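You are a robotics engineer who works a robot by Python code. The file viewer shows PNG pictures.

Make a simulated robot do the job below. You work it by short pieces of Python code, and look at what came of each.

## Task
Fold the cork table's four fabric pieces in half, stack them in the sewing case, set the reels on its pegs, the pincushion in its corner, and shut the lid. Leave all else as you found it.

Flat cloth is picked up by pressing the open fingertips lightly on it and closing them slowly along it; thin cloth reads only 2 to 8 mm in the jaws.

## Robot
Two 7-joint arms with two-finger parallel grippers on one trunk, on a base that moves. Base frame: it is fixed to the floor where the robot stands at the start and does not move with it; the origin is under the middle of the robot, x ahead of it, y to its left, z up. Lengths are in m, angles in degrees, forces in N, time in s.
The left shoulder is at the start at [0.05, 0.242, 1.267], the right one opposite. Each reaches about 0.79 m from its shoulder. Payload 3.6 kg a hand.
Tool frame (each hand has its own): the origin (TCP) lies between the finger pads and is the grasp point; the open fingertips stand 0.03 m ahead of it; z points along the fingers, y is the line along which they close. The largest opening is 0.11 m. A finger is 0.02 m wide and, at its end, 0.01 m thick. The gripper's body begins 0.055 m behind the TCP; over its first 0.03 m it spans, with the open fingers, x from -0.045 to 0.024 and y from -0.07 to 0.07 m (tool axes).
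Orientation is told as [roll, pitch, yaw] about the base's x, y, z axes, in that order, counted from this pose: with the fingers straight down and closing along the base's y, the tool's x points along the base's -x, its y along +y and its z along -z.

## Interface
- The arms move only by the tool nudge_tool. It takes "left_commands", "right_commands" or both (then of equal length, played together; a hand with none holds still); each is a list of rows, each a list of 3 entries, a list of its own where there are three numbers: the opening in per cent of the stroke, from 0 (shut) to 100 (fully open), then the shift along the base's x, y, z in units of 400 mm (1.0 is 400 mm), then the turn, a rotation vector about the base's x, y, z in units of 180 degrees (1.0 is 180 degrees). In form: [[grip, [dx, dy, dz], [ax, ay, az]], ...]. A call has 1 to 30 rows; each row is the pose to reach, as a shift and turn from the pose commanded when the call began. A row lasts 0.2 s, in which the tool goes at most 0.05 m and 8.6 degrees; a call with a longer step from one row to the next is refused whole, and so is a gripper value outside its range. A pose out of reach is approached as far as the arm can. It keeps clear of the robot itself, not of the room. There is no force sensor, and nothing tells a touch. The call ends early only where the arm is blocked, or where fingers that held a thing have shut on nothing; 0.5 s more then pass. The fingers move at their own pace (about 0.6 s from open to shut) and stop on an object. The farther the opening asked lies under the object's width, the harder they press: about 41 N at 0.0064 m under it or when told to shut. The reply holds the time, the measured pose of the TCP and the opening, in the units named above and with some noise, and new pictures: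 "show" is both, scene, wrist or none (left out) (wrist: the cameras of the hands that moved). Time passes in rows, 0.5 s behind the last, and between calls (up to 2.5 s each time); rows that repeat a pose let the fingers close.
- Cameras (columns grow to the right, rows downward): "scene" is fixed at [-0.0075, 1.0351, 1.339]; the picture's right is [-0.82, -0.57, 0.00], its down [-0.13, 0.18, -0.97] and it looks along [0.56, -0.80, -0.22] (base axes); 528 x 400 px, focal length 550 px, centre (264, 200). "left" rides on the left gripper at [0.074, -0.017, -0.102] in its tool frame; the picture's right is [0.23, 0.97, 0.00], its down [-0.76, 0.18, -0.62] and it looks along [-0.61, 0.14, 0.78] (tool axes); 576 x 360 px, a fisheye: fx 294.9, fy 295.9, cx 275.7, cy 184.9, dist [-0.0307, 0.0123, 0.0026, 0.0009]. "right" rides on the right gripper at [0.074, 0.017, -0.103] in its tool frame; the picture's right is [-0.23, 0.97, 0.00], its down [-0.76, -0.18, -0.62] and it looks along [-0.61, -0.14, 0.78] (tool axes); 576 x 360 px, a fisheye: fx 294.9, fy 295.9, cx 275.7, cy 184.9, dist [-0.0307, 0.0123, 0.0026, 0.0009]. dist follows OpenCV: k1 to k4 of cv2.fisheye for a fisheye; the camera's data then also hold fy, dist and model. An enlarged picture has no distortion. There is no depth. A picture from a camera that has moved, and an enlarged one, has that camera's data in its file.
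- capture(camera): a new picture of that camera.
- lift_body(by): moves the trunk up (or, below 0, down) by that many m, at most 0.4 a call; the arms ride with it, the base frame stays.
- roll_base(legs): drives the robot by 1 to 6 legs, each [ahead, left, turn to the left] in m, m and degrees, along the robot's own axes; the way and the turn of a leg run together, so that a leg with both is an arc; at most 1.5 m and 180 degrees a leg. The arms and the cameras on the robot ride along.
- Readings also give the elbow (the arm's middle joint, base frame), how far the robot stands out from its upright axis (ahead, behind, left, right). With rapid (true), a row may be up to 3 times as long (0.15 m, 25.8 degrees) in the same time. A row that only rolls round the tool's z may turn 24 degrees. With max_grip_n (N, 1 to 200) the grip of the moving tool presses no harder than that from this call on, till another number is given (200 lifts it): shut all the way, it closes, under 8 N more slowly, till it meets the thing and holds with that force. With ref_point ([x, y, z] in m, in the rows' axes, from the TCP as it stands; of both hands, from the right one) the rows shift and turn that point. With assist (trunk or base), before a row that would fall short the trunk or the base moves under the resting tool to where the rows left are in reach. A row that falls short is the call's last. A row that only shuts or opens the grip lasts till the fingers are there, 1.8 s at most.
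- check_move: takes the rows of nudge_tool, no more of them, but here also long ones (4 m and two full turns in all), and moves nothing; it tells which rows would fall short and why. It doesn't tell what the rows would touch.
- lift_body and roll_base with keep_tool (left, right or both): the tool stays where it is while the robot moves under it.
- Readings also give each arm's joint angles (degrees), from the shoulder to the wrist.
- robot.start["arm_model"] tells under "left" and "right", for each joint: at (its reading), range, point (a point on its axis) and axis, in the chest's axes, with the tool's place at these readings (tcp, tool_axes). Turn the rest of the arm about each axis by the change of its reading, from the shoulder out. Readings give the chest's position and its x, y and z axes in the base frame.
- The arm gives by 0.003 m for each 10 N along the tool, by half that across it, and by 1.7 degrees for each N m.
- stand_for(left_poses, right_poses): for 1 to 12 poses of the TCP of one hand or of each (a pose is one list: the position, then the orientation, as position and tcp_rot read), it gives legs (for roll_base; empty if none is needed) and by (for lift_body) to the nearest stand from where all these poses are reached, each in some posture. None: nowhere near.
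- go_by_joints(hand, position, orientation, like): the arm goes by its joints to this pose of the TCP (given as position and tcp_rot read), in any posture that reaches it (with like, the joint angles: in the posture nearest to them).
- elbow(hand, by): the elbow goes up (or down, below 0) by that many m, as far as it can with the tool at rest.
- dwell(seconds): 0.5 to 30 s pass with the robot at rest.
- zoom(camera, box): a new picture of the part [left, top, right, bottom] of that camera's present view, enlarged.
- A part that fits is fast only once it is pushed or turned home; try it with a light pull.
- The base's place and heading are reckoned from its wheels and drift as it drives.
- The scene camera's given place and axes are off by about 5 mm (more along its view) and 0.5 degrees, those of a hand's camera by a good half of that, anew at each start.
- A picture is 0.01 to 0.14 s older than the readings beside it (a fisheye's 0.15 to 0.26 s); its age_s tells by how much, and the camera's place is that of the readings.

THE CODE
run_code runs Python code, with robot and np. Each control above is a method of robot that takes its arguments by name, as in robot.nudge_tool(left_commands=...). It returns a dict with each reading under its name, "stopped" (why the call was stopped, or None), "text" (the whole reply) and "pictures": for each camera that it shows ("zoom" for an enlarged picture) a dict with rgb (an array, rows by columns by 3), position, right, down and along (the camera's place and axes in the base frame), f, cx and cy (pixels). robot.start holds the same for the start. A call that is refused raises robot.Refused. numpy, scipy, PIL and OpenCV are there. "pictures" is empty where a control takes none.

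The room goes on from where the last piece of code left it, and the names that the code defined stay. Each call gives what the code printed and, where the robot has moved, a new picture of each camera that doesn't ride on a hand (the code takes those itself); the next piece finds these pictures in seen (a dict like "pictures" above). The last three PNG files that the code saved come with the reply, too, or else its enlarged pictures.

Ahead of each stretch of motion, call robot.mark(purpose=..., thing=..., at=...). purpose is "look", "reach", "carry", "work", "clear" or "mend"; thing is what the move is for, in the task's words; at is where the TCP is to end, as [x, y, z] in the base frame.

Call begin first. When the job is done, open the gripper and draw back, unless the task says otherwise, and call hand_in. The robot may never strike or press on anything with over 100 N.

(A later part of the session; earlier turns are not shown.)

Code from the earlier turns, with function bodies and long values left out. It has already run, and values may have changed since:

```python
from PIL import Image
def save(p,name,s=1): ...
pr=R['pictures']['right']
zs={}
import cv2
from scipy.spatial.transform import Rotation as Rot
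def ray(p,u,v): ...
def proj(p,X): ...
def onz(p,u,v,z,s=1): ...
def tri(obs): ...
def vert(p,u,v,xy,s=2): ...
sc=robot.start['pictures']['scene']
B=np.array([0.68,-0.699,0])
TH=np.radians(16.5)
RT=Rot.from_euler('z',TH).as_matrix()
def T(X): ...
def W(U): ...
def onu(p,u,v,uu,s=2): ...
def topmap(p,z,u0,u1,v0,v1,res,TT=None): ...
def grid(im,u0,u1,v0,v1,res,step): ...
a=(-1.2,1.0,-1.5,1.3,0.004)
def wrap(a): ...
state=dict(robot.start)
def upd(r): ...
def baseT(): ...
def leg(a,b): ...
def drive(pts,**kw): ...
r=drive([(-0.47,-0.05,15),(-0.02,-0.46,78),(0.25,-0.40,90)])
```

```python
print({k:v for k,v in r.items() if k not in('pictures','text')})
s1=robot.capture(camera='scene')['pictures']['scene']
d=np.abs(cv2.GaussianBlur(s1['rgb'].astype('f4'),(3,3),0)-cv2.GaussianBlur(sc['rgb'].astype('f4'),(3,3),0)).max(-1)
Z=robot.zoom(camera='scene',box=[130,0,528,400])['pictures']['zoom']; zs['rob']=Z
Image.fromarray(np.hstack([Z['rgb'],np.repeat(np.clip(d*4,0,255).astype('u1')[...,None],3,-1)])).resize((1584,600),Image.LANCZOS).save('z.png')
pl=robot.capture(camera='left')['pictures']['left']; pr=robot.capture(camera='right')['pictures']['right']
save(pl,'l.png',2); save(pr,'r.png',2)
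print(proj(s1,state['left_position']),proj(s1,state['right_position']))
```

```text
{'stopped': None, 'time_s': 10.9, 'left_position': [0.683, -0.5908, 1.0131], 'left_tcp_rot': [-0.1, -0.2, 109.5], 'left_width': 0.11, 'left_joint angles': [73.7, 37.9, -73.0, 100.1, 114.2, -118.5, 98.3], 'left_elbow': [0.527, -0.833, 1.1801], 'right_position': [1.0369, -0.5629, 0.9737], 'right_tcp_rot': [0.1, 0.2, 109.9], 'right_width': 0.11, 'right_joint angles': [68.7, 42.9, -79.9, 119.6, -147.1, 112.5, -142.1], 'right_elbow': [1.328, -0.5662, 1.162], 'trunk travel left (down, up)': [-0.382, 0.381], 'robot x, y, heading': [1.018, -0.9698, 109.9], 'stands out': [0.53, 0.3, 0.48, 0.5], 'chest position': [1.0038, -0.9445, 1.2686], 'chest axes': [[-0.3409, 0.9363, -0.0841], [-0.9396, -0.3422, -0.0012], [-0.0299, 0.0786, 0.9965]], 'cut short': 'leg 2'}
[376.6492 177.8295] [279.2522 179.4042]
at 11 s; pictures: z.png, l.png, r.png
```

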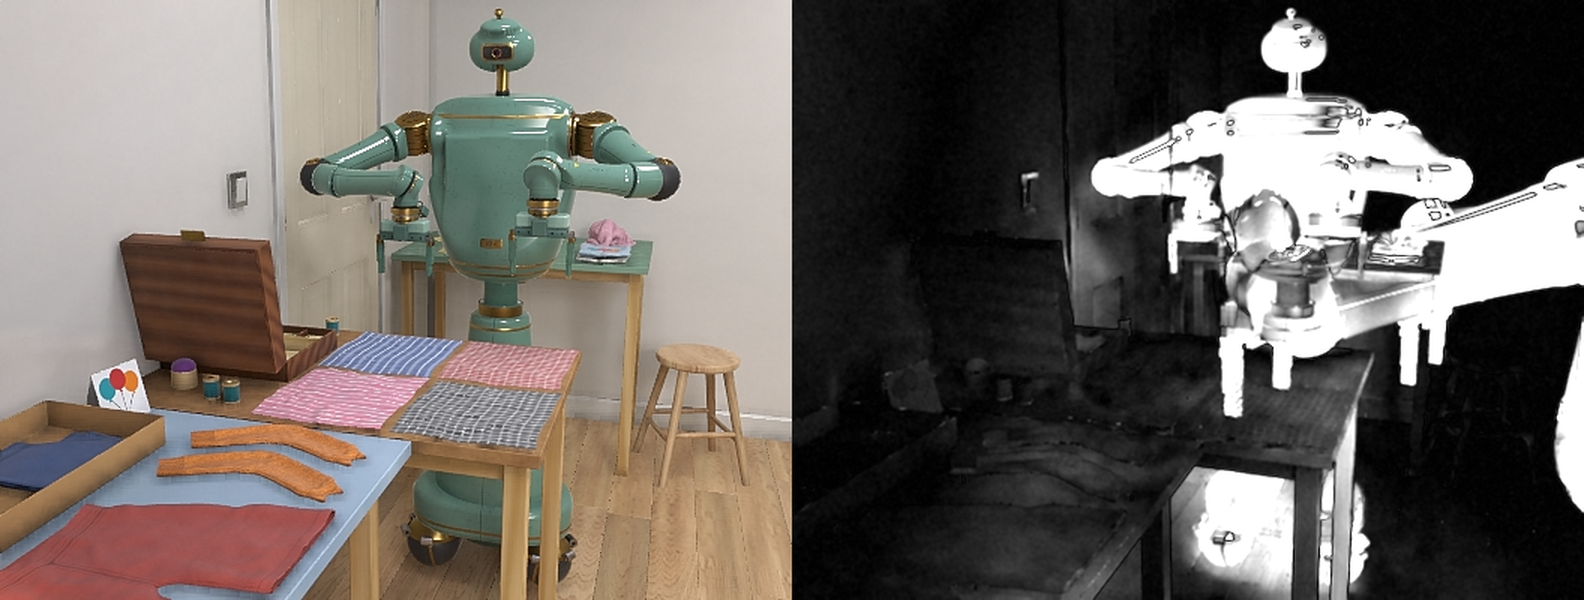

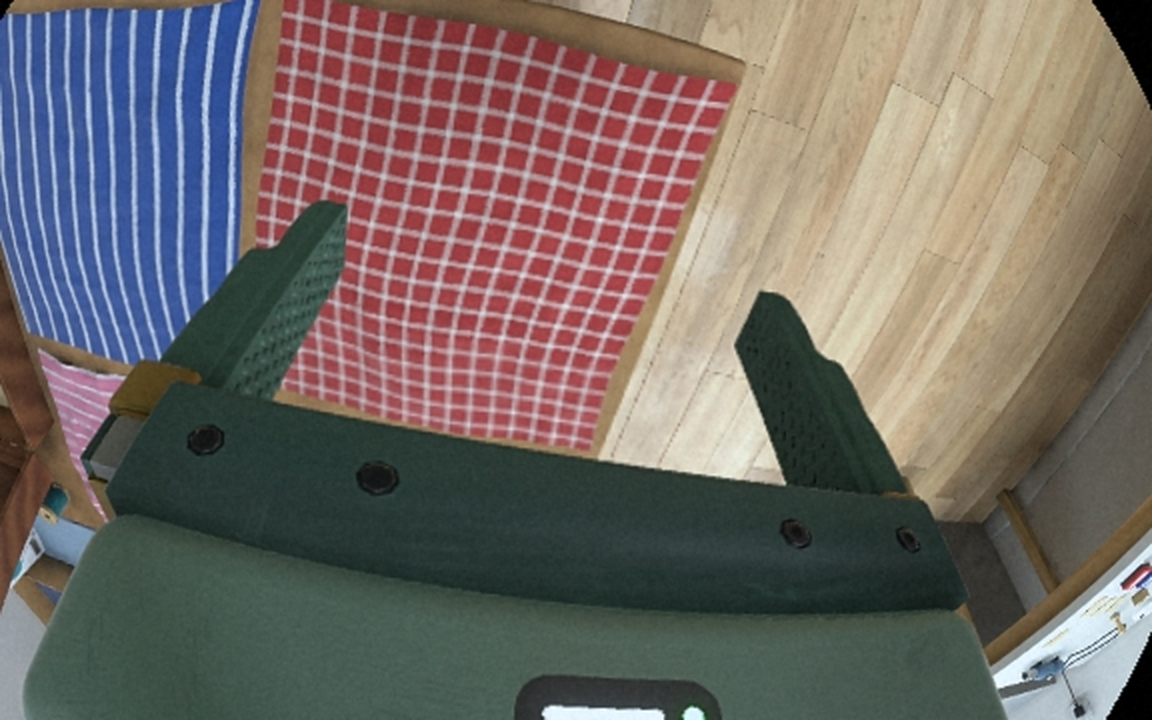

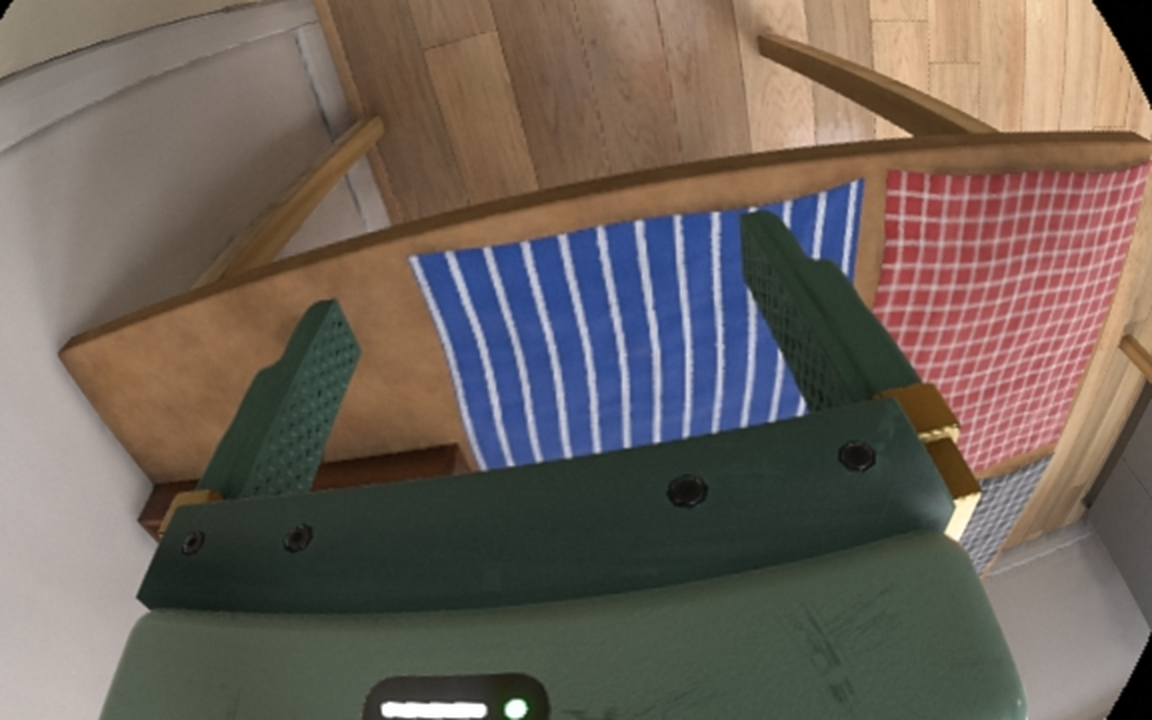

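```python
for n,o in dict(rnl=[(pl,738,82,2),(pr,1148,163,2)],rfl=[(pl,592,451,2),(pr,1053,443,2)],bfr=[(pl,27,331,2),(zs['b'],498,429,2)]).items():
    X,e=tri(o); print(n,T(X),e)
a=(-0.1,0.95,-0.15,0.45,0.001)
Image.fromarray(np.vstack([grid(topmap(pl,0.8,*a),*a,0.1),grid(topmap(pr,0.8,*a),*a,0.1)])).save('m.png')
```

```text
rnl [-0.0584  0.0574  0.7907] [0.0038, 0.0038]
rfl [-0.0723  0.3549  0.7868] [0.0012, 0.0012]
bfr [0.4819 0.3717 0.8101] [0.0227, 0.0227]
at 11 s; pictures: m.png
```

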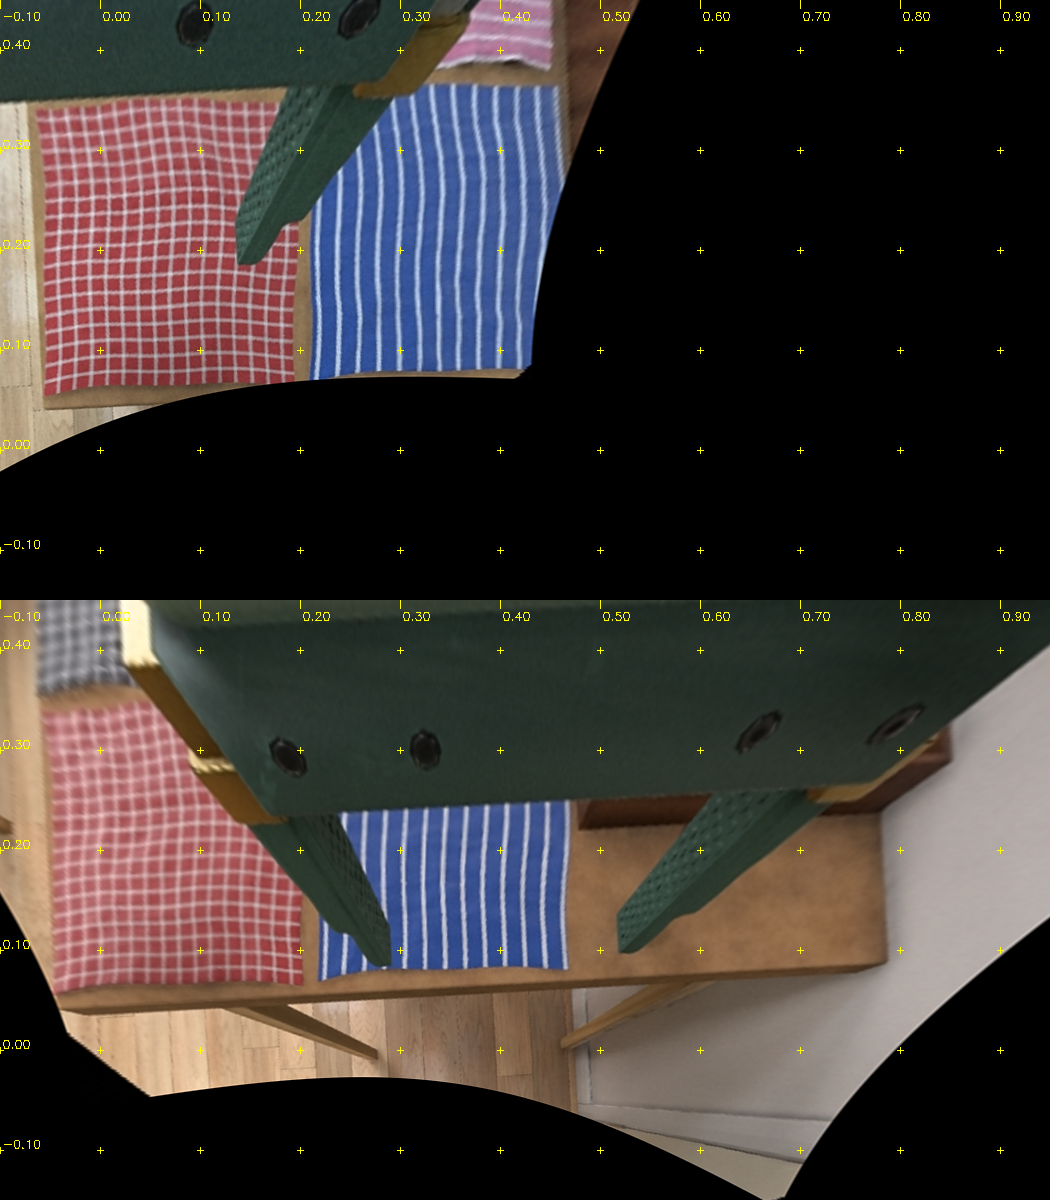

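```python
# height by matching the two views of the red cloth
def gray(im): 
    g=im[...,1].astype('f4'); g=g-cv2.GaussianBlur(g,(0,0),8); return g/ (np.sqrt(cv2.GaussianBlur(g*g,(0,0),8))+1)
for z in (0.775,0.78,0.785,0.79,0.795,0.80):
    out=[]
    for a in [(-0.08,0.06,0.06,0.2,0.001),(-0.08,0.06,0.2,0.35,0.001)]:
        A=gray(topmap(pl,z,*a)); Bm=gray(topmap(pr,z,*a)); m=12
        c=cv2.matchTemplate(A,Bm[m:-m,m:-m],cv2.TM_CCOEFF_NORMED); j,i=np.unravel_index(c.argmax(),c.shape); out.append((i-m,j-m,round(float(c.max()),2)))
    print(z,out)
ZT=0.79
E=np.array([onz(pr,u,v,ZT,2) for u,v in [(60,353),(200,299),(400,238),(600,195),(800,160),(1000,143),(1150,143)]])
print([T(e) for e in E]); print(T(onz(pl,744,62,ZT,2)),T(onz(pl,598,458,ZT,2)),T(onz(pr,157,484,ZT,2)))
print('skirting/floor',[T(onz(pr,u,v,0,2)) for u,v in [(328,0),(360,100),(408,215)]])
for n,b in dict(a=[0,120,200,280],b=[400,20,576,200]).items():
    Z=robot.zoom(camera='right',box=b)['pictures']['zoom']; zs['r'+n]=Z; save(Z,f'z{n}.png'); print(Z['rgb'].shape)
```

```text
0.775 [(np.int64(3), np.int64(10), 0.82), (np.int64(2), np.int64(-8), 0.84)]
0.78 [(np.int64(-2), np.int64(8), 0.76), (np.int64(-3), np.int64(-9), 0.82)]
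0.785 [(np.int64(9), np.int64(5), 0.91), (np.int64(9), np.int64(4), 0.88)]
0.79 [(np.int64(3), np.int64(4), 0.89), (np.int64(4), np.int64(2), 0.87)]
0.795 [(np.int64(-3), np.int64(2), 0.86), (np.int64(-2), np.int64(0), 0.82)]
0.8 [(np.int64(-8), np.int64(1), 0.81), (np.int64(-8), np.int64(-1), 0.81)]
[array([0.797 , 0.0928, 0.79  ]), array([0.6203, 0.0819, 0.79  ]), array([0.4723, 0.0736, 0.79  ]), array([0.3623, 0.0689, 0.79  ]), array([0.2527, 0.0607, 0.79  ]), array([0.1114, 0.0524, 0.79  ]), array([-0.0549,  0.0454,  0.79  ])]
[-0.0585  0.0413  0.79  ] [-0.0785  0.3567  0.79  ] [0.7896 0.2482 0.79  ]
skirting/floor [array([ 0.7647, -0.1074,  0.    ]), array([0.7559, 0.1007, 0.    ]), array([0.7283, 0.3554, 0.    ])]
(576, 576, 3)
(576, 576, 3)
at 11 s; pictures: za.png, zb.png
```

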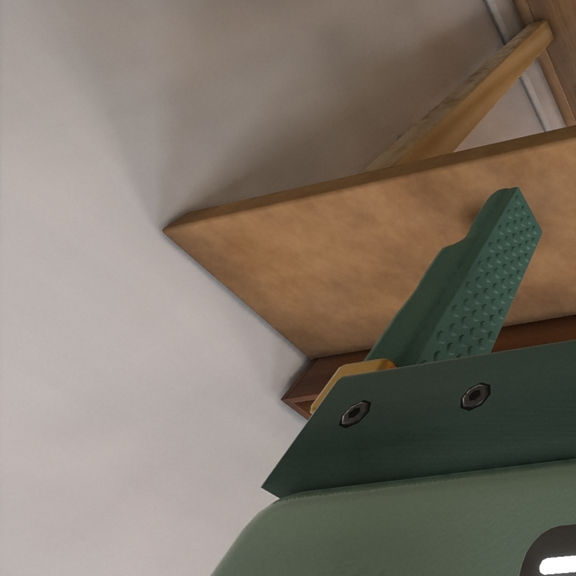

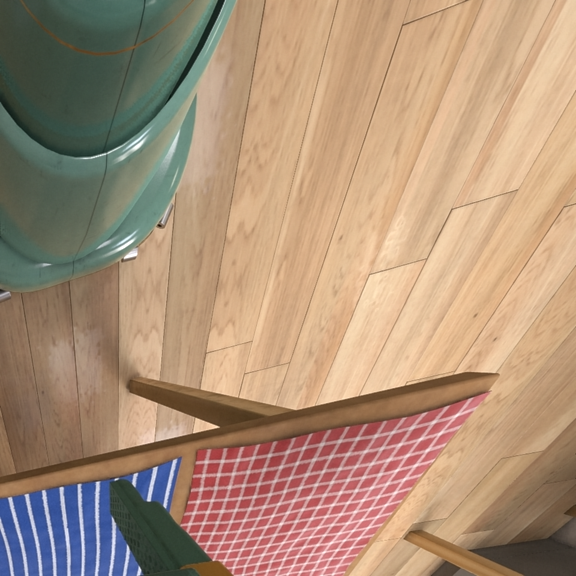

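```python
def reframe(du,dv,dth):
    global B,TH,RT
    B=W([du,dv,0]); TH=TH+np.radians(dth); RT=Rot.from_euler('z',TH).as_matrix()
reframe(-0.057,0.043,3.2); print(baseT())
AM=robot.start['arm_model']
R0=np.diag([-1.,1,-1])
def rpy2R(e): return Rot.from_euler('xyz',e,degrees=True).as_matrix()@R0
def R2rpy(R): return Rot.from_matrix(R@R0.T).as_euler('xyz',degrees=True)
def chest(st=None):
    st=st or state
    C=np.array(st['chest axes']); return np.array(st['chest position']),C
def fkc(h,q):
    m=AM[h]; R=np.eye(3); t=np.zeros(3); P=[];A=[]
    for i in range(7):
        p=np.array(m['point'][i]); a=np.array(m['axis'][i]); a=a/np.linalg.norm(a)
        P.append(R@p+t); A.append(R@a)
        Ri=Rot.from_rotvec(a*np.radians(q[i]-m['at'][i])).as_matrix()
        t=R@(p-Ri@p)+t; R=R@Ri
    return R@np.array(m['tcp'])+t, R@np.array(m['tool_axes']).T, np.array(P), np.array(A)
for h in('left','right'):
    c,C=chest(); p,R,P,A=fkc(h,state[h+'_joint angles'])
    for CC in (C,C.T): print(h,c+CC@p,state[h+'_position'],R2rpy(CC@R),c+CC@P[3],state[h+'_elbow'])
```

```text
[ 0.2814 -0.415  90.2   ]
left [ 1.0334 -1.4391  1.0534] [0.683, -0.5908, 1.0131] [   4.507    -3.2539 -110.9227] [ 1.3008 -1.3431  1.2276] [0.527, -0.833, 1.1801]
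left [ 0.6839 -0.5914  1.014 ] [0.683, -0.5908, 1.0131] [ -0.1091  -0.2062 109.4255] [ 0.5257 -0.8334  1.1799] [0.527, -0.833, 1.1801]
right [ 0.7482 -1.2371  0.9813] [1.0369, -0.5629, 0.9737] [   4.7165   -3.0374 -110.4296] [ 0.5195 -1.0334  1.1423] [1.328, -0.5662, 1.162]
right [ 1.0374 -0.5628  0.9741] [1.0369, -0.5629, 0.9737] [  0.1269   0.0492 109.8989] [ 1.3272 -0.5667  1.1632] [1.328, -0.5662, 1.162]
at 11 s; pictures: none, as the robot has not moved
```

```python
from scipy.spatial.transform import Slerp, RotationSpline
from scipy.interpolate import PchipInterpolator
def chest(st=None):
    st=st or state
    return np.array(st['chest position']),np.array(st['chest axes']).T
def RR(*a):
    "tool rotation in table frame: sequence of (axis,deg) applied in order to the pinch pose (down, closing along v, camera on -u side)"
    R=R0.copy()
    for ax,d in zip(a[::2],a[1::2]): R=Rot.from_euler({'u':'x','v':'y','z':'z'}[ax],d,degrees=True).as_matrix()@R
    return R
cmd={}; grip={'left':100,'right':100}
def resync(hs=('left','right')):
    for h in hs: cmd[h]=(np.array(state[h+'_position']),rpy2R(state[h+'_tcp_rot']))
resync()
def pose(h): return T(state[h+'_position']),RT.T@rpy2R(state[h+'_tcp_rot'])
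def cpose(h): return T(cmd[h][0]),RT.T@cmd[h][1]
def report():
    for h in('left','right'):
        p,R=pose(h); print(h,'p',p,'rpy',R2rpy(R).round(1),'err',((p-cpose(h)[0])*1000).round(1),'w',state[h+'_width'],'elbow',T(state[h+'_elbow']).round(3),'q',state[h+'_joint angles'])
def plan(paths,step=0.04,astep=7.0,ease=True,n=None,gstep=34):
    "paths: {hand:[(pos,R,grip),...]} same count; returns {hand:[(pos,R,grip) per row]}"
    K={}
    for h,w in paths.items():
        p,R=cpose(h); g=grip[h]; L=[(p,R,g)]
        for a in w:
            p=np.array(a[0],float) if a[0] is not None else p; R=a[1] if a[1] is not None else R; g=a[2] if a[2] is not None else g; L.append((p,R,g))
        K[h]=L
    m=len(next(iter(K.values())))
    seg=[max(max(np.linalg.norm(L[i+1][0]-L[i][0])/step,np.degrees(Rot.from_matrix(L[i+1][1]@L[i][1].T).magnitude())/astep,abs(L[i+1][2]-L[i][2])/gstep,1e-3) for L in K.values()) for i in range(m-1)]
    s=np.r_[0,np.cumsum(seg)]; N=n or int(np.ceil(s[-1]+(1.5 if ease else 0)))
    while True:
        w=np.ones(N)
        if ease and N>=3: w[0]=0.5; w[-1]=0.4
        if ease and N>=6: w[1]=0.85; w[-2]=0.75
        t=np.minimum(np.cumsum(w)/w.sum()*s[-1],s[-1]); out={}; ok=True
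        for h,L in K.items():
            P=PchipInterpolator(s,np.array([a[0] for a in L]))(t); Rs=Slerp(s,Rot.from_matrix([a[1] for a in L]))(t); G=np.interp(t,s,[a[2] for a in L])
            out[h]=[(P[i],Rs[i].as_matrix(),G[i]) for i in range(N)]
            PP=np.vstack([L[0][0],P]); RRs=Rot.concatenate([Rot.from_matrix(L[0][1]),Rs])
            if np.linalg.norm(np.diff(PP,axis=0),axis=1).max()>0.0495 or np.degrees((RRs[1:]*RRs[:-1].inv()).magnitude()).max()>8.5: ok=False
        if ok: return out
        N+=1
def rows(pl_,i0=0,i1=None):
    kw={}
    for h,L in pl_.items():
        p0,Rc=cmd[h]
        kw[h+'_commands']=[[float(np.clip(g,0,100)),((W(p)-p0)/0.4).tolist(),(Rot.from_matrix(RT@R@Rc.T).as_rotvec()/np.pi).tolist()] for p,R,g in L[i0:i1]]
    return kw
def run(pl_,quiet=False,**kw):
    N=len(next(iter(pl_.values())))
    for i in range(0,N,30):
        r=upd(robot.nudge_tool(**rows(pl_,i,i+30),**kw))
        extra={k:v for k,v in r.items() if k not in base_keys}
        for h,L in pl_.items():
            p,R,g=L[min(i+30,N)-1]; cmd[h]=(W(p),RT@R); grip[h]=g
        if r['stopped'] or extra: print('!!',r['stopped'],extra)
        if r['stopped'] or any('short' in k for k in extra): resync(pl_.keys()); break
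    if not quiet: report()
    return r
base_keys=set(robot.start.keys())
def chk(pl_): 
    N=len(next(iter(pl_.values()))); k=int(np.ceil(N/30)); q={h:L[::-1][::k][::-1] for h,L in pl_.items()}
    t=robot.check_move(**rows(q))['text']; print(N,'rows:',t); return 'every row is in reach' in t
def mark(purpose,thing,at): robot.mark(purpose=purpose,thing=thing,at=W(at).round(3).tolist())
def cap(h): return robot.capture(camera=h)['pictures'][h]
report()
P=plan({'left':[((0.26,0.135,0.97),RR(),60)],'right':[((0.51,0.17,1.05),RR('v',-12),60)]})
if chk(P):
    mark('reach','blue fabric piece',(0.51,0.17,1.05)); run(P)
    pl=cap('left'); pr=cap('right'); save(pl,'l.png',2); save(pr,'r.png',2)
```

```text
left p [0.0938 0.0547 1.0131] rpy [-0.1 -0.2 89.8] err [0. 0. 0.] w 0.11 elbow [-0.135 -0.121  1.18 ] q [73.7, 37.9, -73.0, 100.1, 114.2, -118.5, 98.3]
right p [ 0.4364 -0.0383  0.9737] rpy [ 0.1  0.2 90.2] err [0. 0. 0.] w 0.11 elbow [ 0.709 -0.14   1.162] q [68.7, 42.9, -79.9, 119.6, -147.1, 112.5, -142.1]
15 rows: every row is in reach
!! None {"left joints allow a turn about the tool's z of": [160.0, -170.0], "right joints allow a turn about the tool's z of": [270.0, -90.0]}
left p [0.2616 0.1353 0.97  ] rpy [-0.  -0.1 -0. ] err [1.6 0.3 0. ] w 0.067 elbow [ 0.064 -0.077  1.153] q [71.3, -0.4, -65.3, 54.5, 95.3, -116.1, -3.4]
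right p [0.512  0.1699 1.0491] rpy [  0.2 -12.1  -0. ] err [ 2.  -0.1 -0.9] w 0.067 elbow [ 0.631 -0.073  1.248] q [91.2, 26.4, -89.4, 65.2, -141.4, 117.1, -90.4]
at 15 s; pictures: scene, l.png, r.png
```

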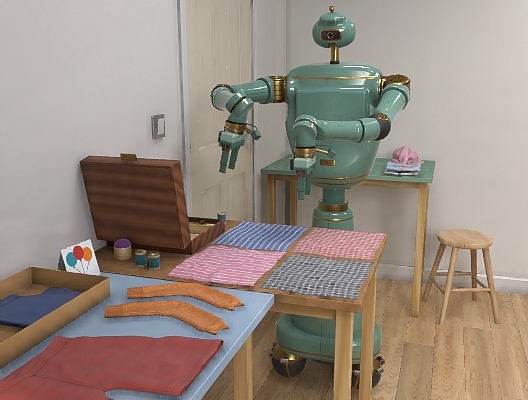

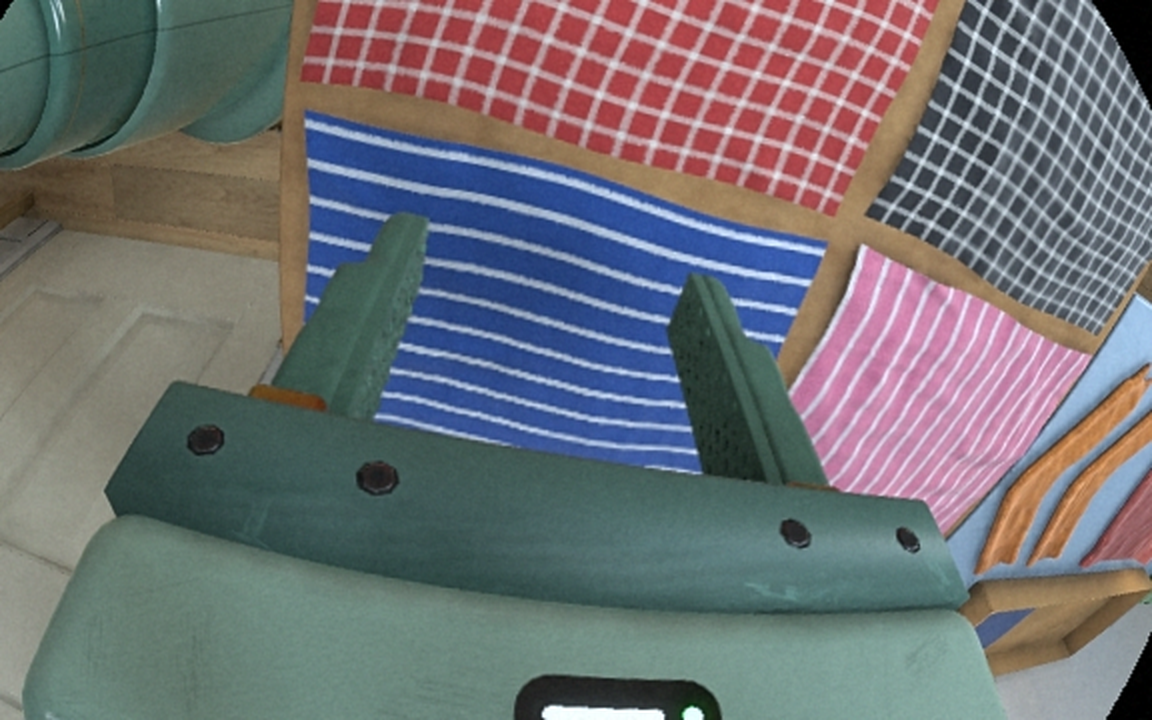

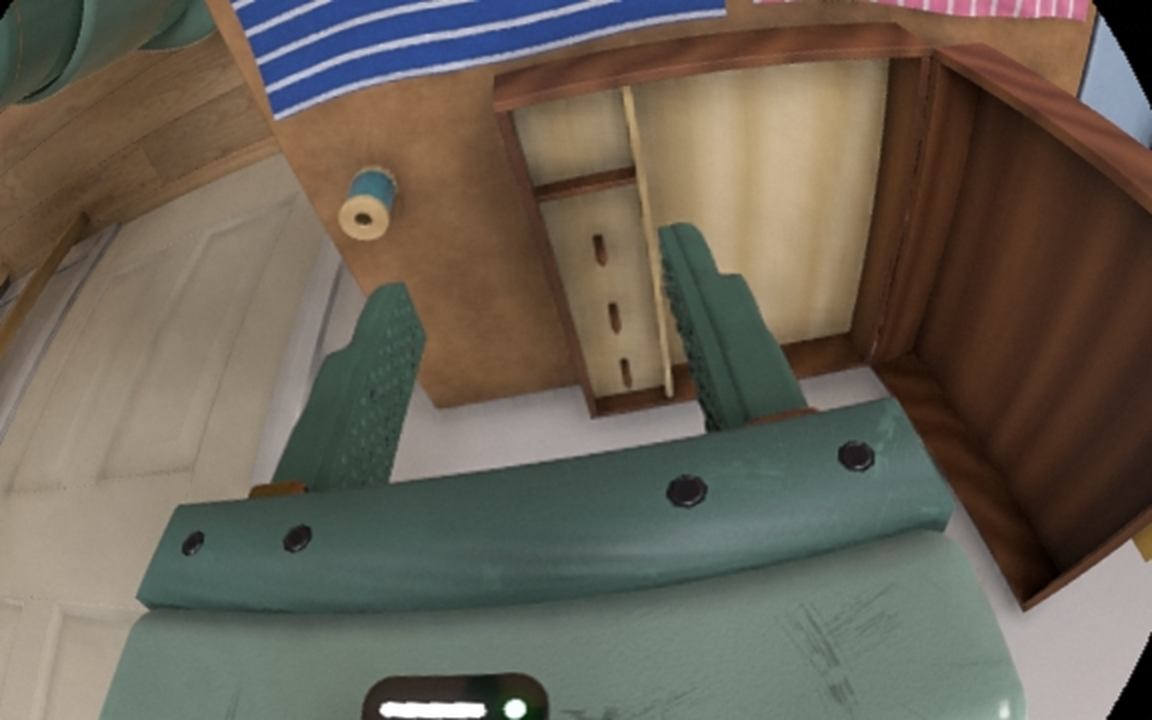

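```python
base_keys|={"left joints allow a turn about the tool's z of","right joints allow a turn about the tool's z of"}
pr1=pr; pl1=pl
def zoom(c,b): return robot.zoom(camera=c,box=b)['pictures']['zoom']
zs['c1']=zoom('right',[225,0,485,240]); save(zs['c1'],'za.png',2)
zs['c2']=zoom('right',[235,30,365,215]); save(zs['c2'],'zb.png',2)
zs['c3']=zoom('right',[80,0,400,100])
a=(0.2,0.9,-0.05,0.65,0.001)
Image.fromarray(np.hstack([grid(topmap(pl,0.791,*a),*a,0.05),grid(topmap(pr,0.791,*a),*a,0.05)])).save('m.png')
```

```text
at 15 s; pictures: za.png, zb.png, m.png
```

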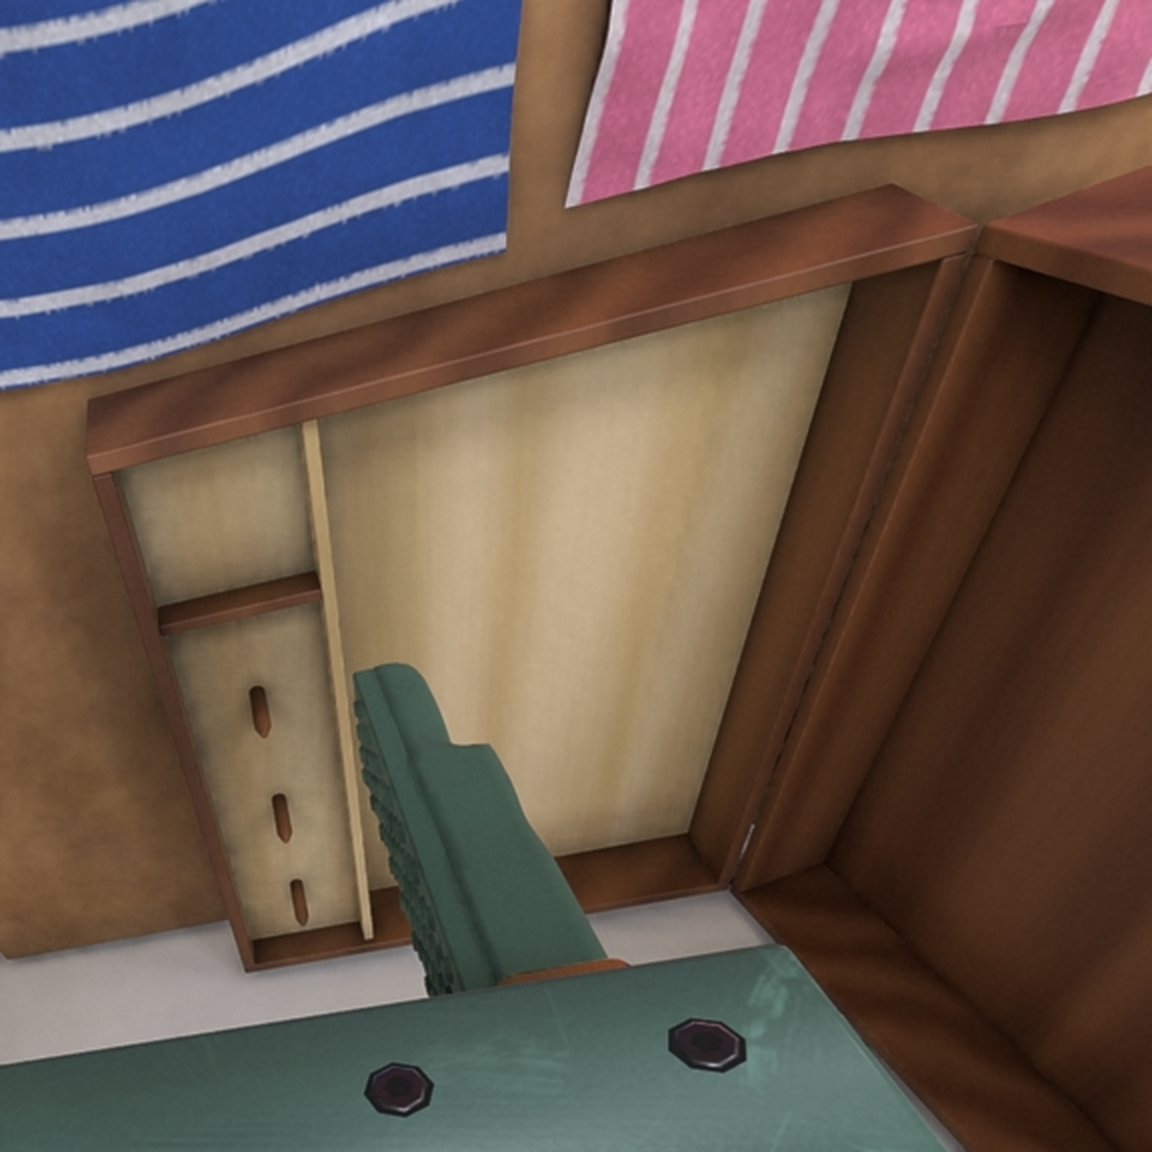

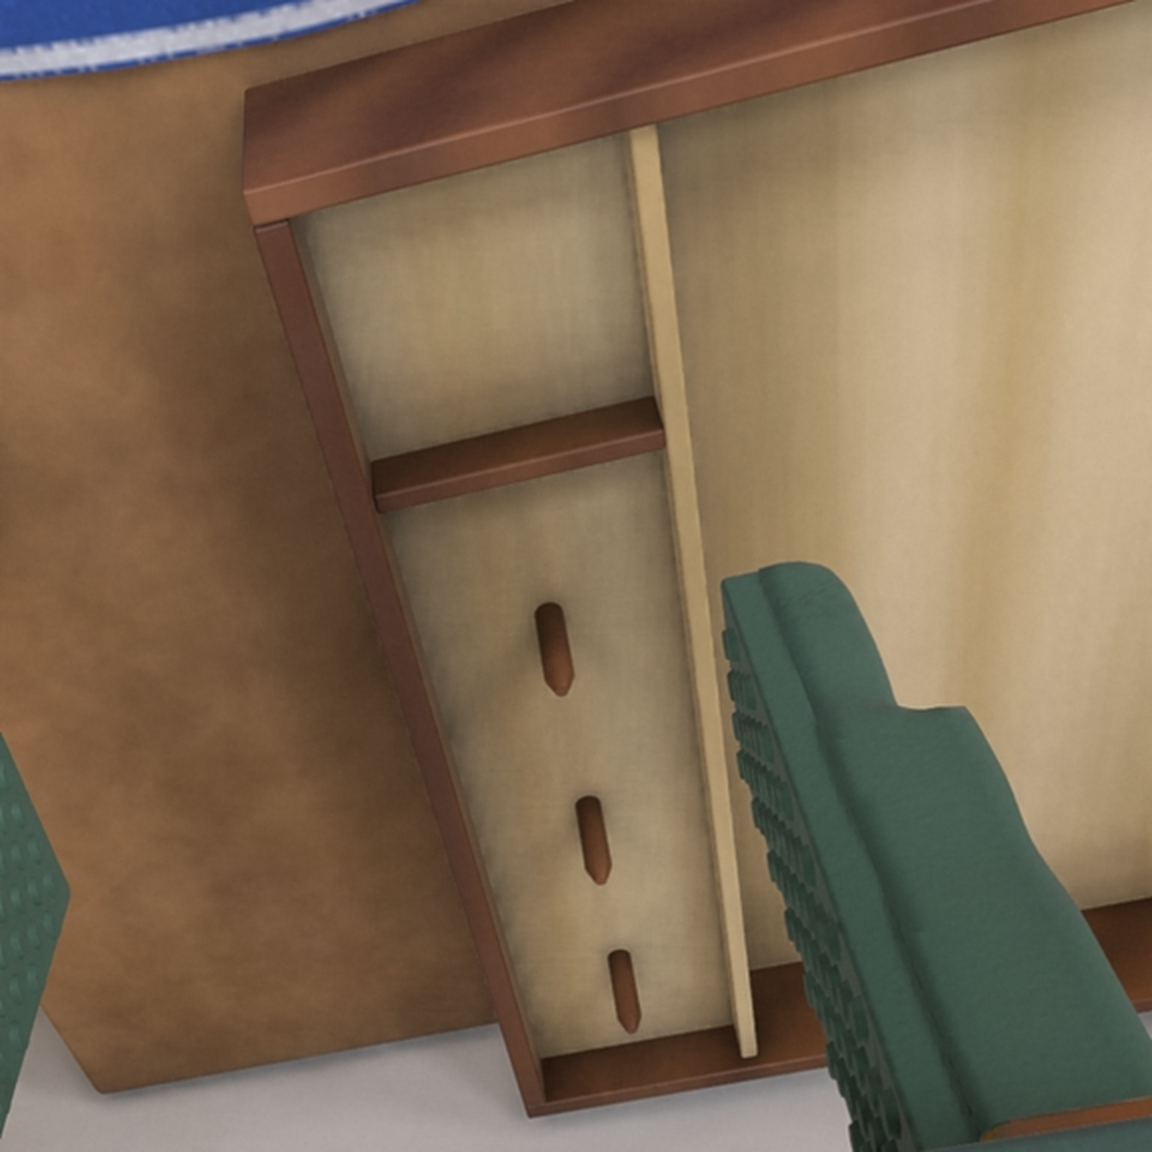

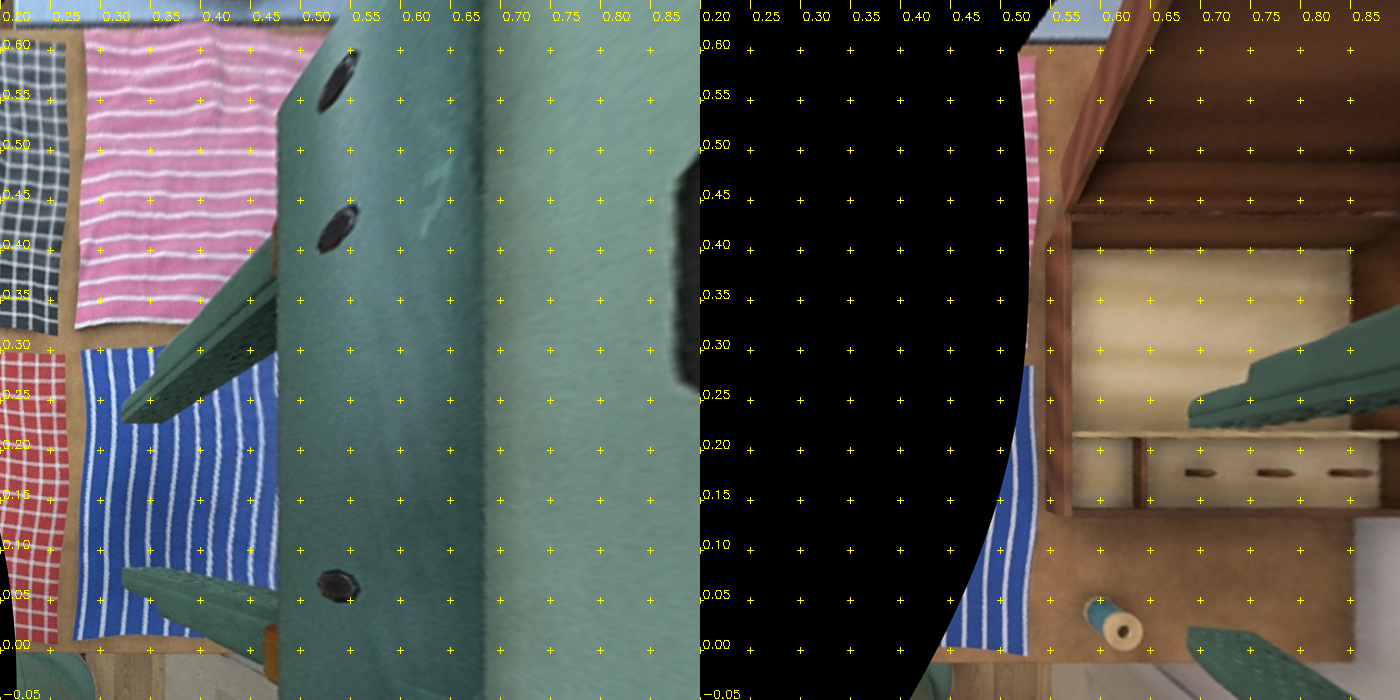

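```python
c1=zs['c1']
def vertT(p,u,v,uv,s=2):
    return T(vert(p,u,v,W([uv[0],uv[1],0])[:2],s))
for n,(b,t) in dict(FL=((90,400),(88,456)),BL=((890,184),(976,227)),FR=((228,920),(247,971))).items():
    X=T(onz(c1,*b,0.79,2)); print(n,X,vertT(c1,*t,X))
for n,(u,v) in dict(FL=(88,456),BL=(976,227),FR=(247,971),BR=(730,890),iFL=(111,473),iBL=(942,260),iFR=(251,962),iBR=(722,882)).items(): print(n,T(onz(c1,u,v,0.834,2)))
for n,(u,v) in dict(BRfloor=(689,835),BLfloor=(850,285),p1=(258,693),p2=(280,800),p3=(297,885),divfloor=(360,922),xd1=(159,607),xd2=(315,572)).items(): print(n,T(onz(c1,u,v,0.797,2)))
print('blue',[T(onz(pl,u,v,0.791,2)) for u,v in [(304,110),(827,241)]],[T(onz(pr,u,v,0.791,2)) for u,v in [(275,120),(726,14)]])
def draw_tool(h,p,s=2):
    im=cv2.resize(p['rgb'],None,fx=s,fy=s,interpolation=cv2.INTER_CUBIC); c=np.array(state[h+'_position']); R=rpy2R(state[h+'_tcp_rot']); w=state[h+'_width']
    for sg in(-1,1):
        pts=[(-.01,sg*w/2,.03),(.01,sg*w/2,.03),(.01,sg*(w/2+.01),.03),(.01,sg*w/2,.03),(.01,sg*w/2,-.01)]
        q=[tuple(((proj(p,c+R@np.array(a))+.5)*s-.5).round().astype(int)) for a in pts]
        for a,b in zip(q,q[1:]): cv2.line(im,a,b,(255,255,0),1)
    return im
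zl=zoom('left',[170,70,400,250]); zr=zoom('right',[160,70,390,250]); zs['fl']=zl; zs['fr']=zr; st_f=dict(state)
Image.fromarray(draw_tool('left',zl)).save('za.png'); Image.fromarray(draw_tool('right',zr)).save('zb.png')
```

```text
FL [0.5467 0.1409 0.79  ] [0.5467 0.1409 0.8337]
BL [0.5458 0.4049 0.79  ] [0.546  0.4048 0.835 ]
FR [0.8577 0.1328 0.79  ] [0.8585 0.1408 0.8296]
FL [0.5466 0.141  0.834 ]
BL [0.5464 0.4055 0.834 ]
FR [0.8521 0.1415 0.834 ]
BR [0.8532 0.4079 0.834 ]
iFL [0.5537 0.1467 0.834 ]
iBL [0.5531 0.3991 0.834 ]
iFR [0.8439 0.1452 0.834 ]
iBR [0.8445 0.4019 0.834 ]
BRfloor [0.8464 0.3997 0.797 ]
BLfloor [0.5703 0.3974 0.797 ]
p1 [0.6849 0.1788 0.797 ]
p2 [0.7563 0.179  0.797 ]
p3 [0.8277 0.1789 0.797 ]
divfloor [0.8739 0.2122 0.797 ]
xd1 [0.6297 0.1453 0.797 ]
xd2 [0.6301 0.2115 0.797 ]
blue [array([0.2725, 0.0096, 0.791 ]), array([0.2798, 0.299 , 0.791 ])] [array([ 0.527 , -0.0058,  0.791 ]), array([0.533 , 0.2848, 0.791 ])]
at 15 s; pictures: za.png, zb.png
```

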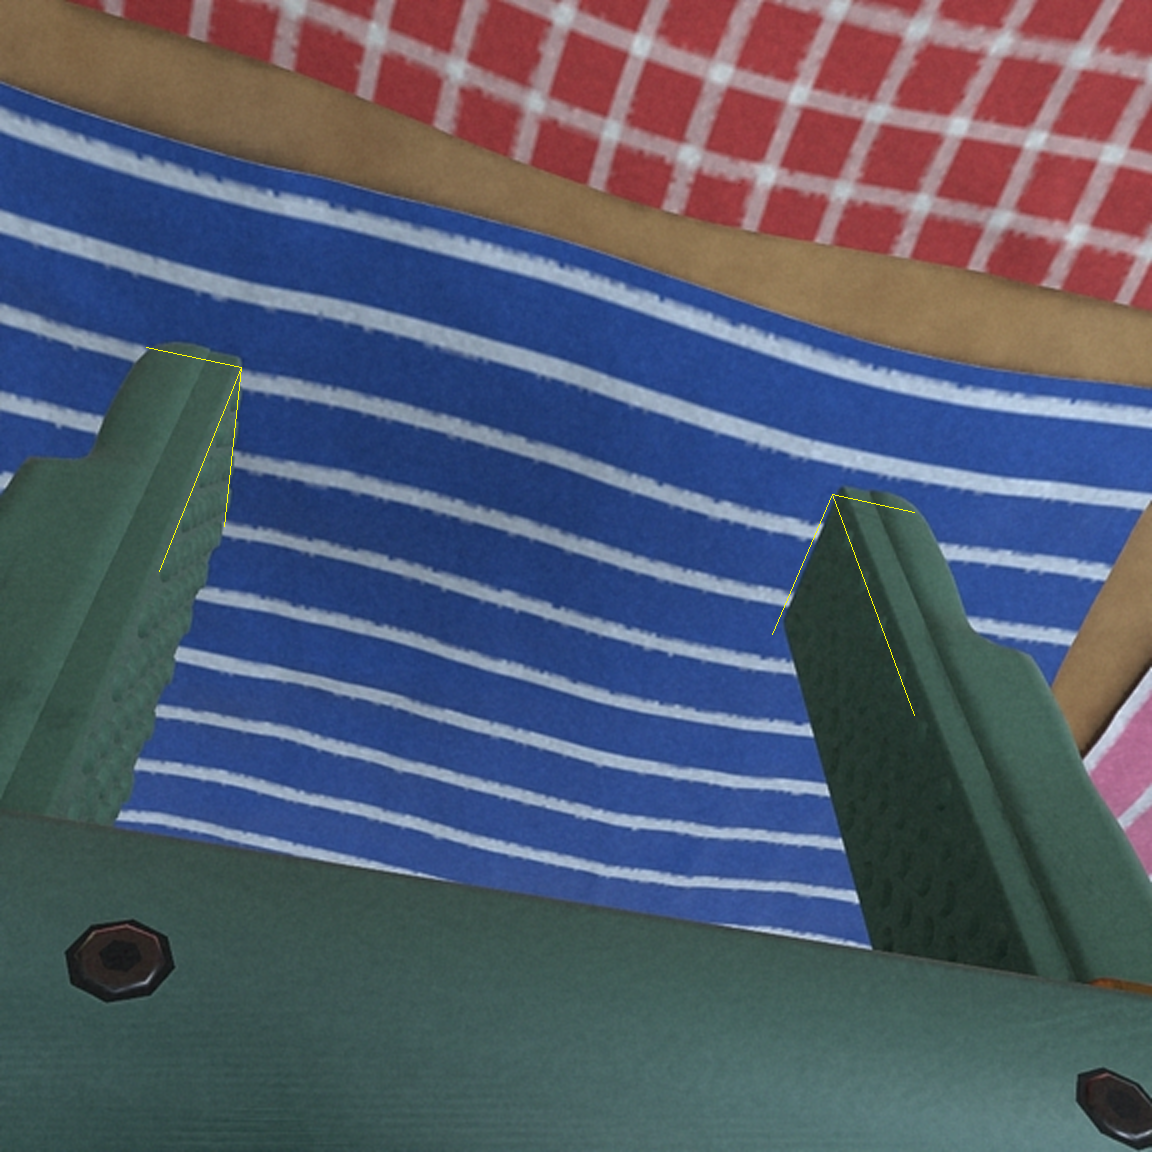

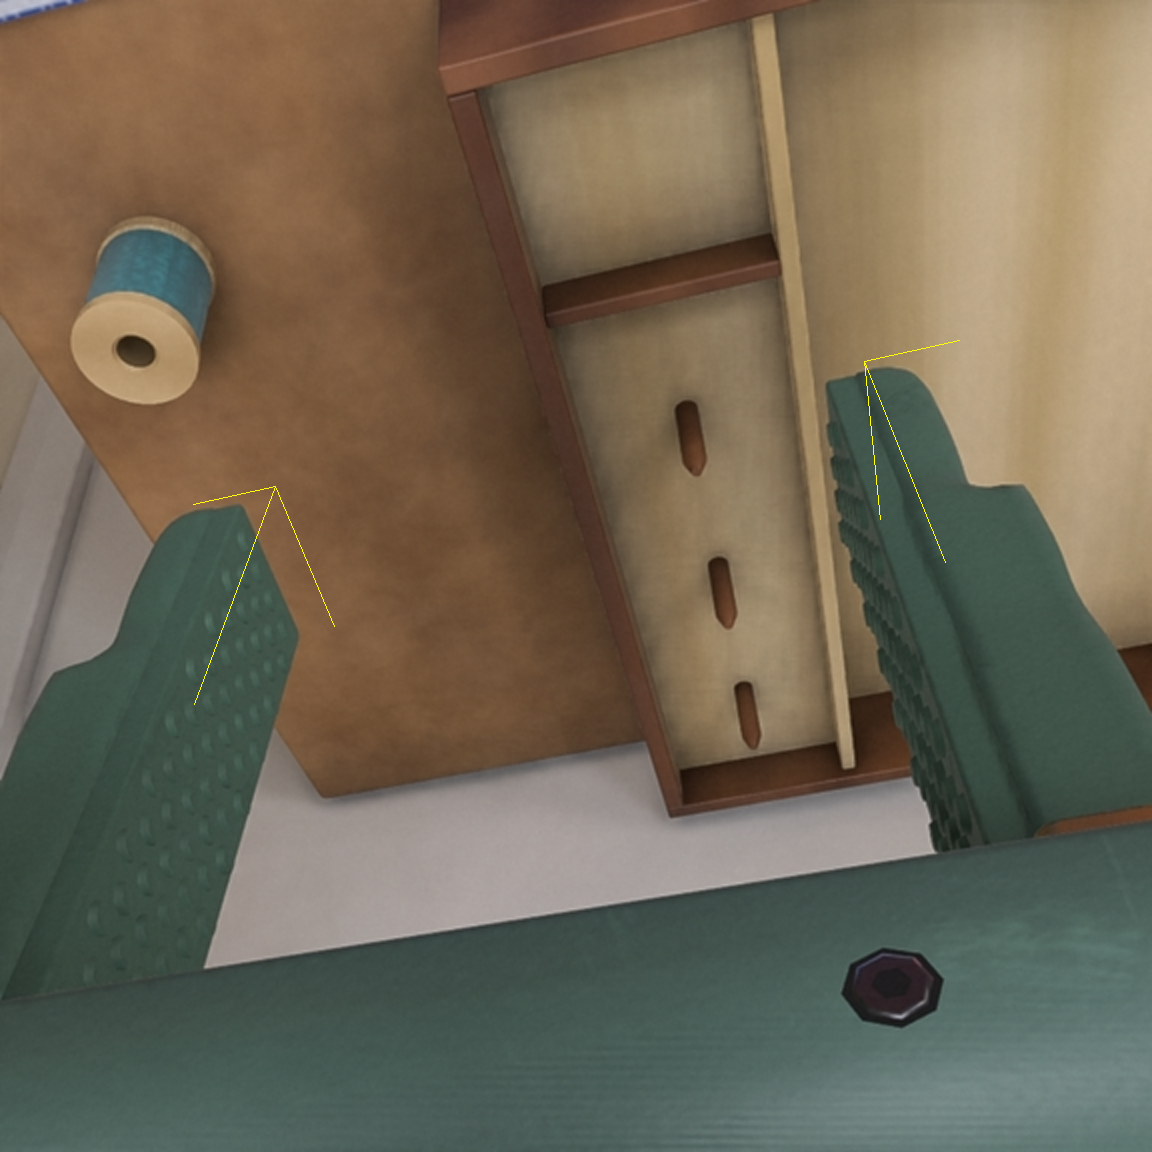

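```python
from scipy.optimize import least_squares
def fitcam(h,p,obs):
    c=np.array(st_f[h+'_position']); R=rpy2R(st_f[h+'_tcp_rot'])
    def f(x):
        q=dict(p); q['position']=p['position']+R@x[:3]; w=st_f[h+'_width']+x[3]
        return np.r_[np.concatenate([(proj(q,c+R@np.array([a,sg*w/2,.03]))+.5)*2-.5-np.array(uv) for a,sg,uv in obs]),x[:3]/0.001,x[3]/0.0003]
    s=least_squares(f,np.zeros(4),x_scale=1e-3); print(h,s.x*1000,s.fun.round(1)); return s.x[:3]
CAMOFF={'left':fitcam('left',zl,[(.01,-1,(240,358)),(.01,1,(843,487)),(-.01,1,(785,618))]),
'right':fitcam('right',zr,[(.01,-1,(243,506)),(-.01,-1,(298,634)),(.01,1,(827,382))])}
def fix(h,p):
    if h in CAMOFF:
        p=dict(p); p['position']=np.array(p['position'])+rpy2R(state[h+'_tcp_rot'])@CAMOFF[h]
    return p
def cap(h): return fix(h,robot.capture(camera=h)['pictures'][h])
def zoom(c,b): return fix(c,robot.zoom(camera=c,box=b)['pictures']['zoom'])
def ikstep(h,q,pc,Rc,it=30,lam=0.01):
    lim=np.array(AM[h]['range'])
    for _ in range(it):
        p,R,P_,A=fkc(h,q); e=np.r_[pc-p,Rot.from_matrix(Rc@R.T).as_rotvec()*0.3]
        if np.linalg.norm(e)<2e-4: break
        J=np.vstack([np.cross(A,p-P_).T,A.T*0.3]); dq=J.T@np.linalg.solve(J@J.T+lam**2*np.eye(6),e)
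        dq*=min(1,0.2/np.abs(dq).max()); q=np.clip(q+np.degrees(dq),lim[:,0],lim[:,1])
    return q,np.linalg.norm(e)
def chestT(st=None):
    c,C=chest(st); return T(c),RT.T@C
def simpath(h,q,L,ch):
    c,C=ch; out=[]; q=np.array(q,float)
    for p,R,g in L:
        q,e=ikstep(h,q,C.T@(p-c),C.T@R); out.append((q,e,c+C@fkc(h,q)[2][3]))
    return out
for h in('left','right'):
    o=simpath(h,robot.start[h+'_joint angles'],P[h],chestT()); print(h,o[-1],state[h+'_joint angles'],T(state[h+'_elbow']))
```

```text
left [-1.0087 -0.4997 -0.9249  1.2682] [ 2.2 -3.4  0.2 -2.5 -2.9  6.7 -1.  -0.5 -0.9  4.2]
right [ 1.6811  4.5753 -0.9603  0.8397] [-2.  -2.7  4.2  5.8 -1.3 -2.7  1.7  4.6 -1.   2.8]
left (array([  70.6714,   -0.5726,  -63.9469,   54.3968,   94.4248, -117.003 ,   -3.4124]), np.float64(3.605751247485336e-06), array([ 0.0641, -0.0779,  1.1505])) [71.3, -0.4, -65.3, 54.5, 95.3, -116.1, -3.4] [ 0.0637 -0.0769  1.1528]
right (array([  82.8283,   24.8166,  -72.878 ,   64.6515, -161.5532,  129.6384, -100.6811]), np.float64(2.141577937168934e-06), array([ 0.6238, -0.0745,  1.2135])) [91.2, 26.4, -89.4, 65.2, -141.4, 117.1, -90.4] [ 0.6311 -0.0732  1.2479]
at 15 s; pictures: none, as the robot has not moved
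```

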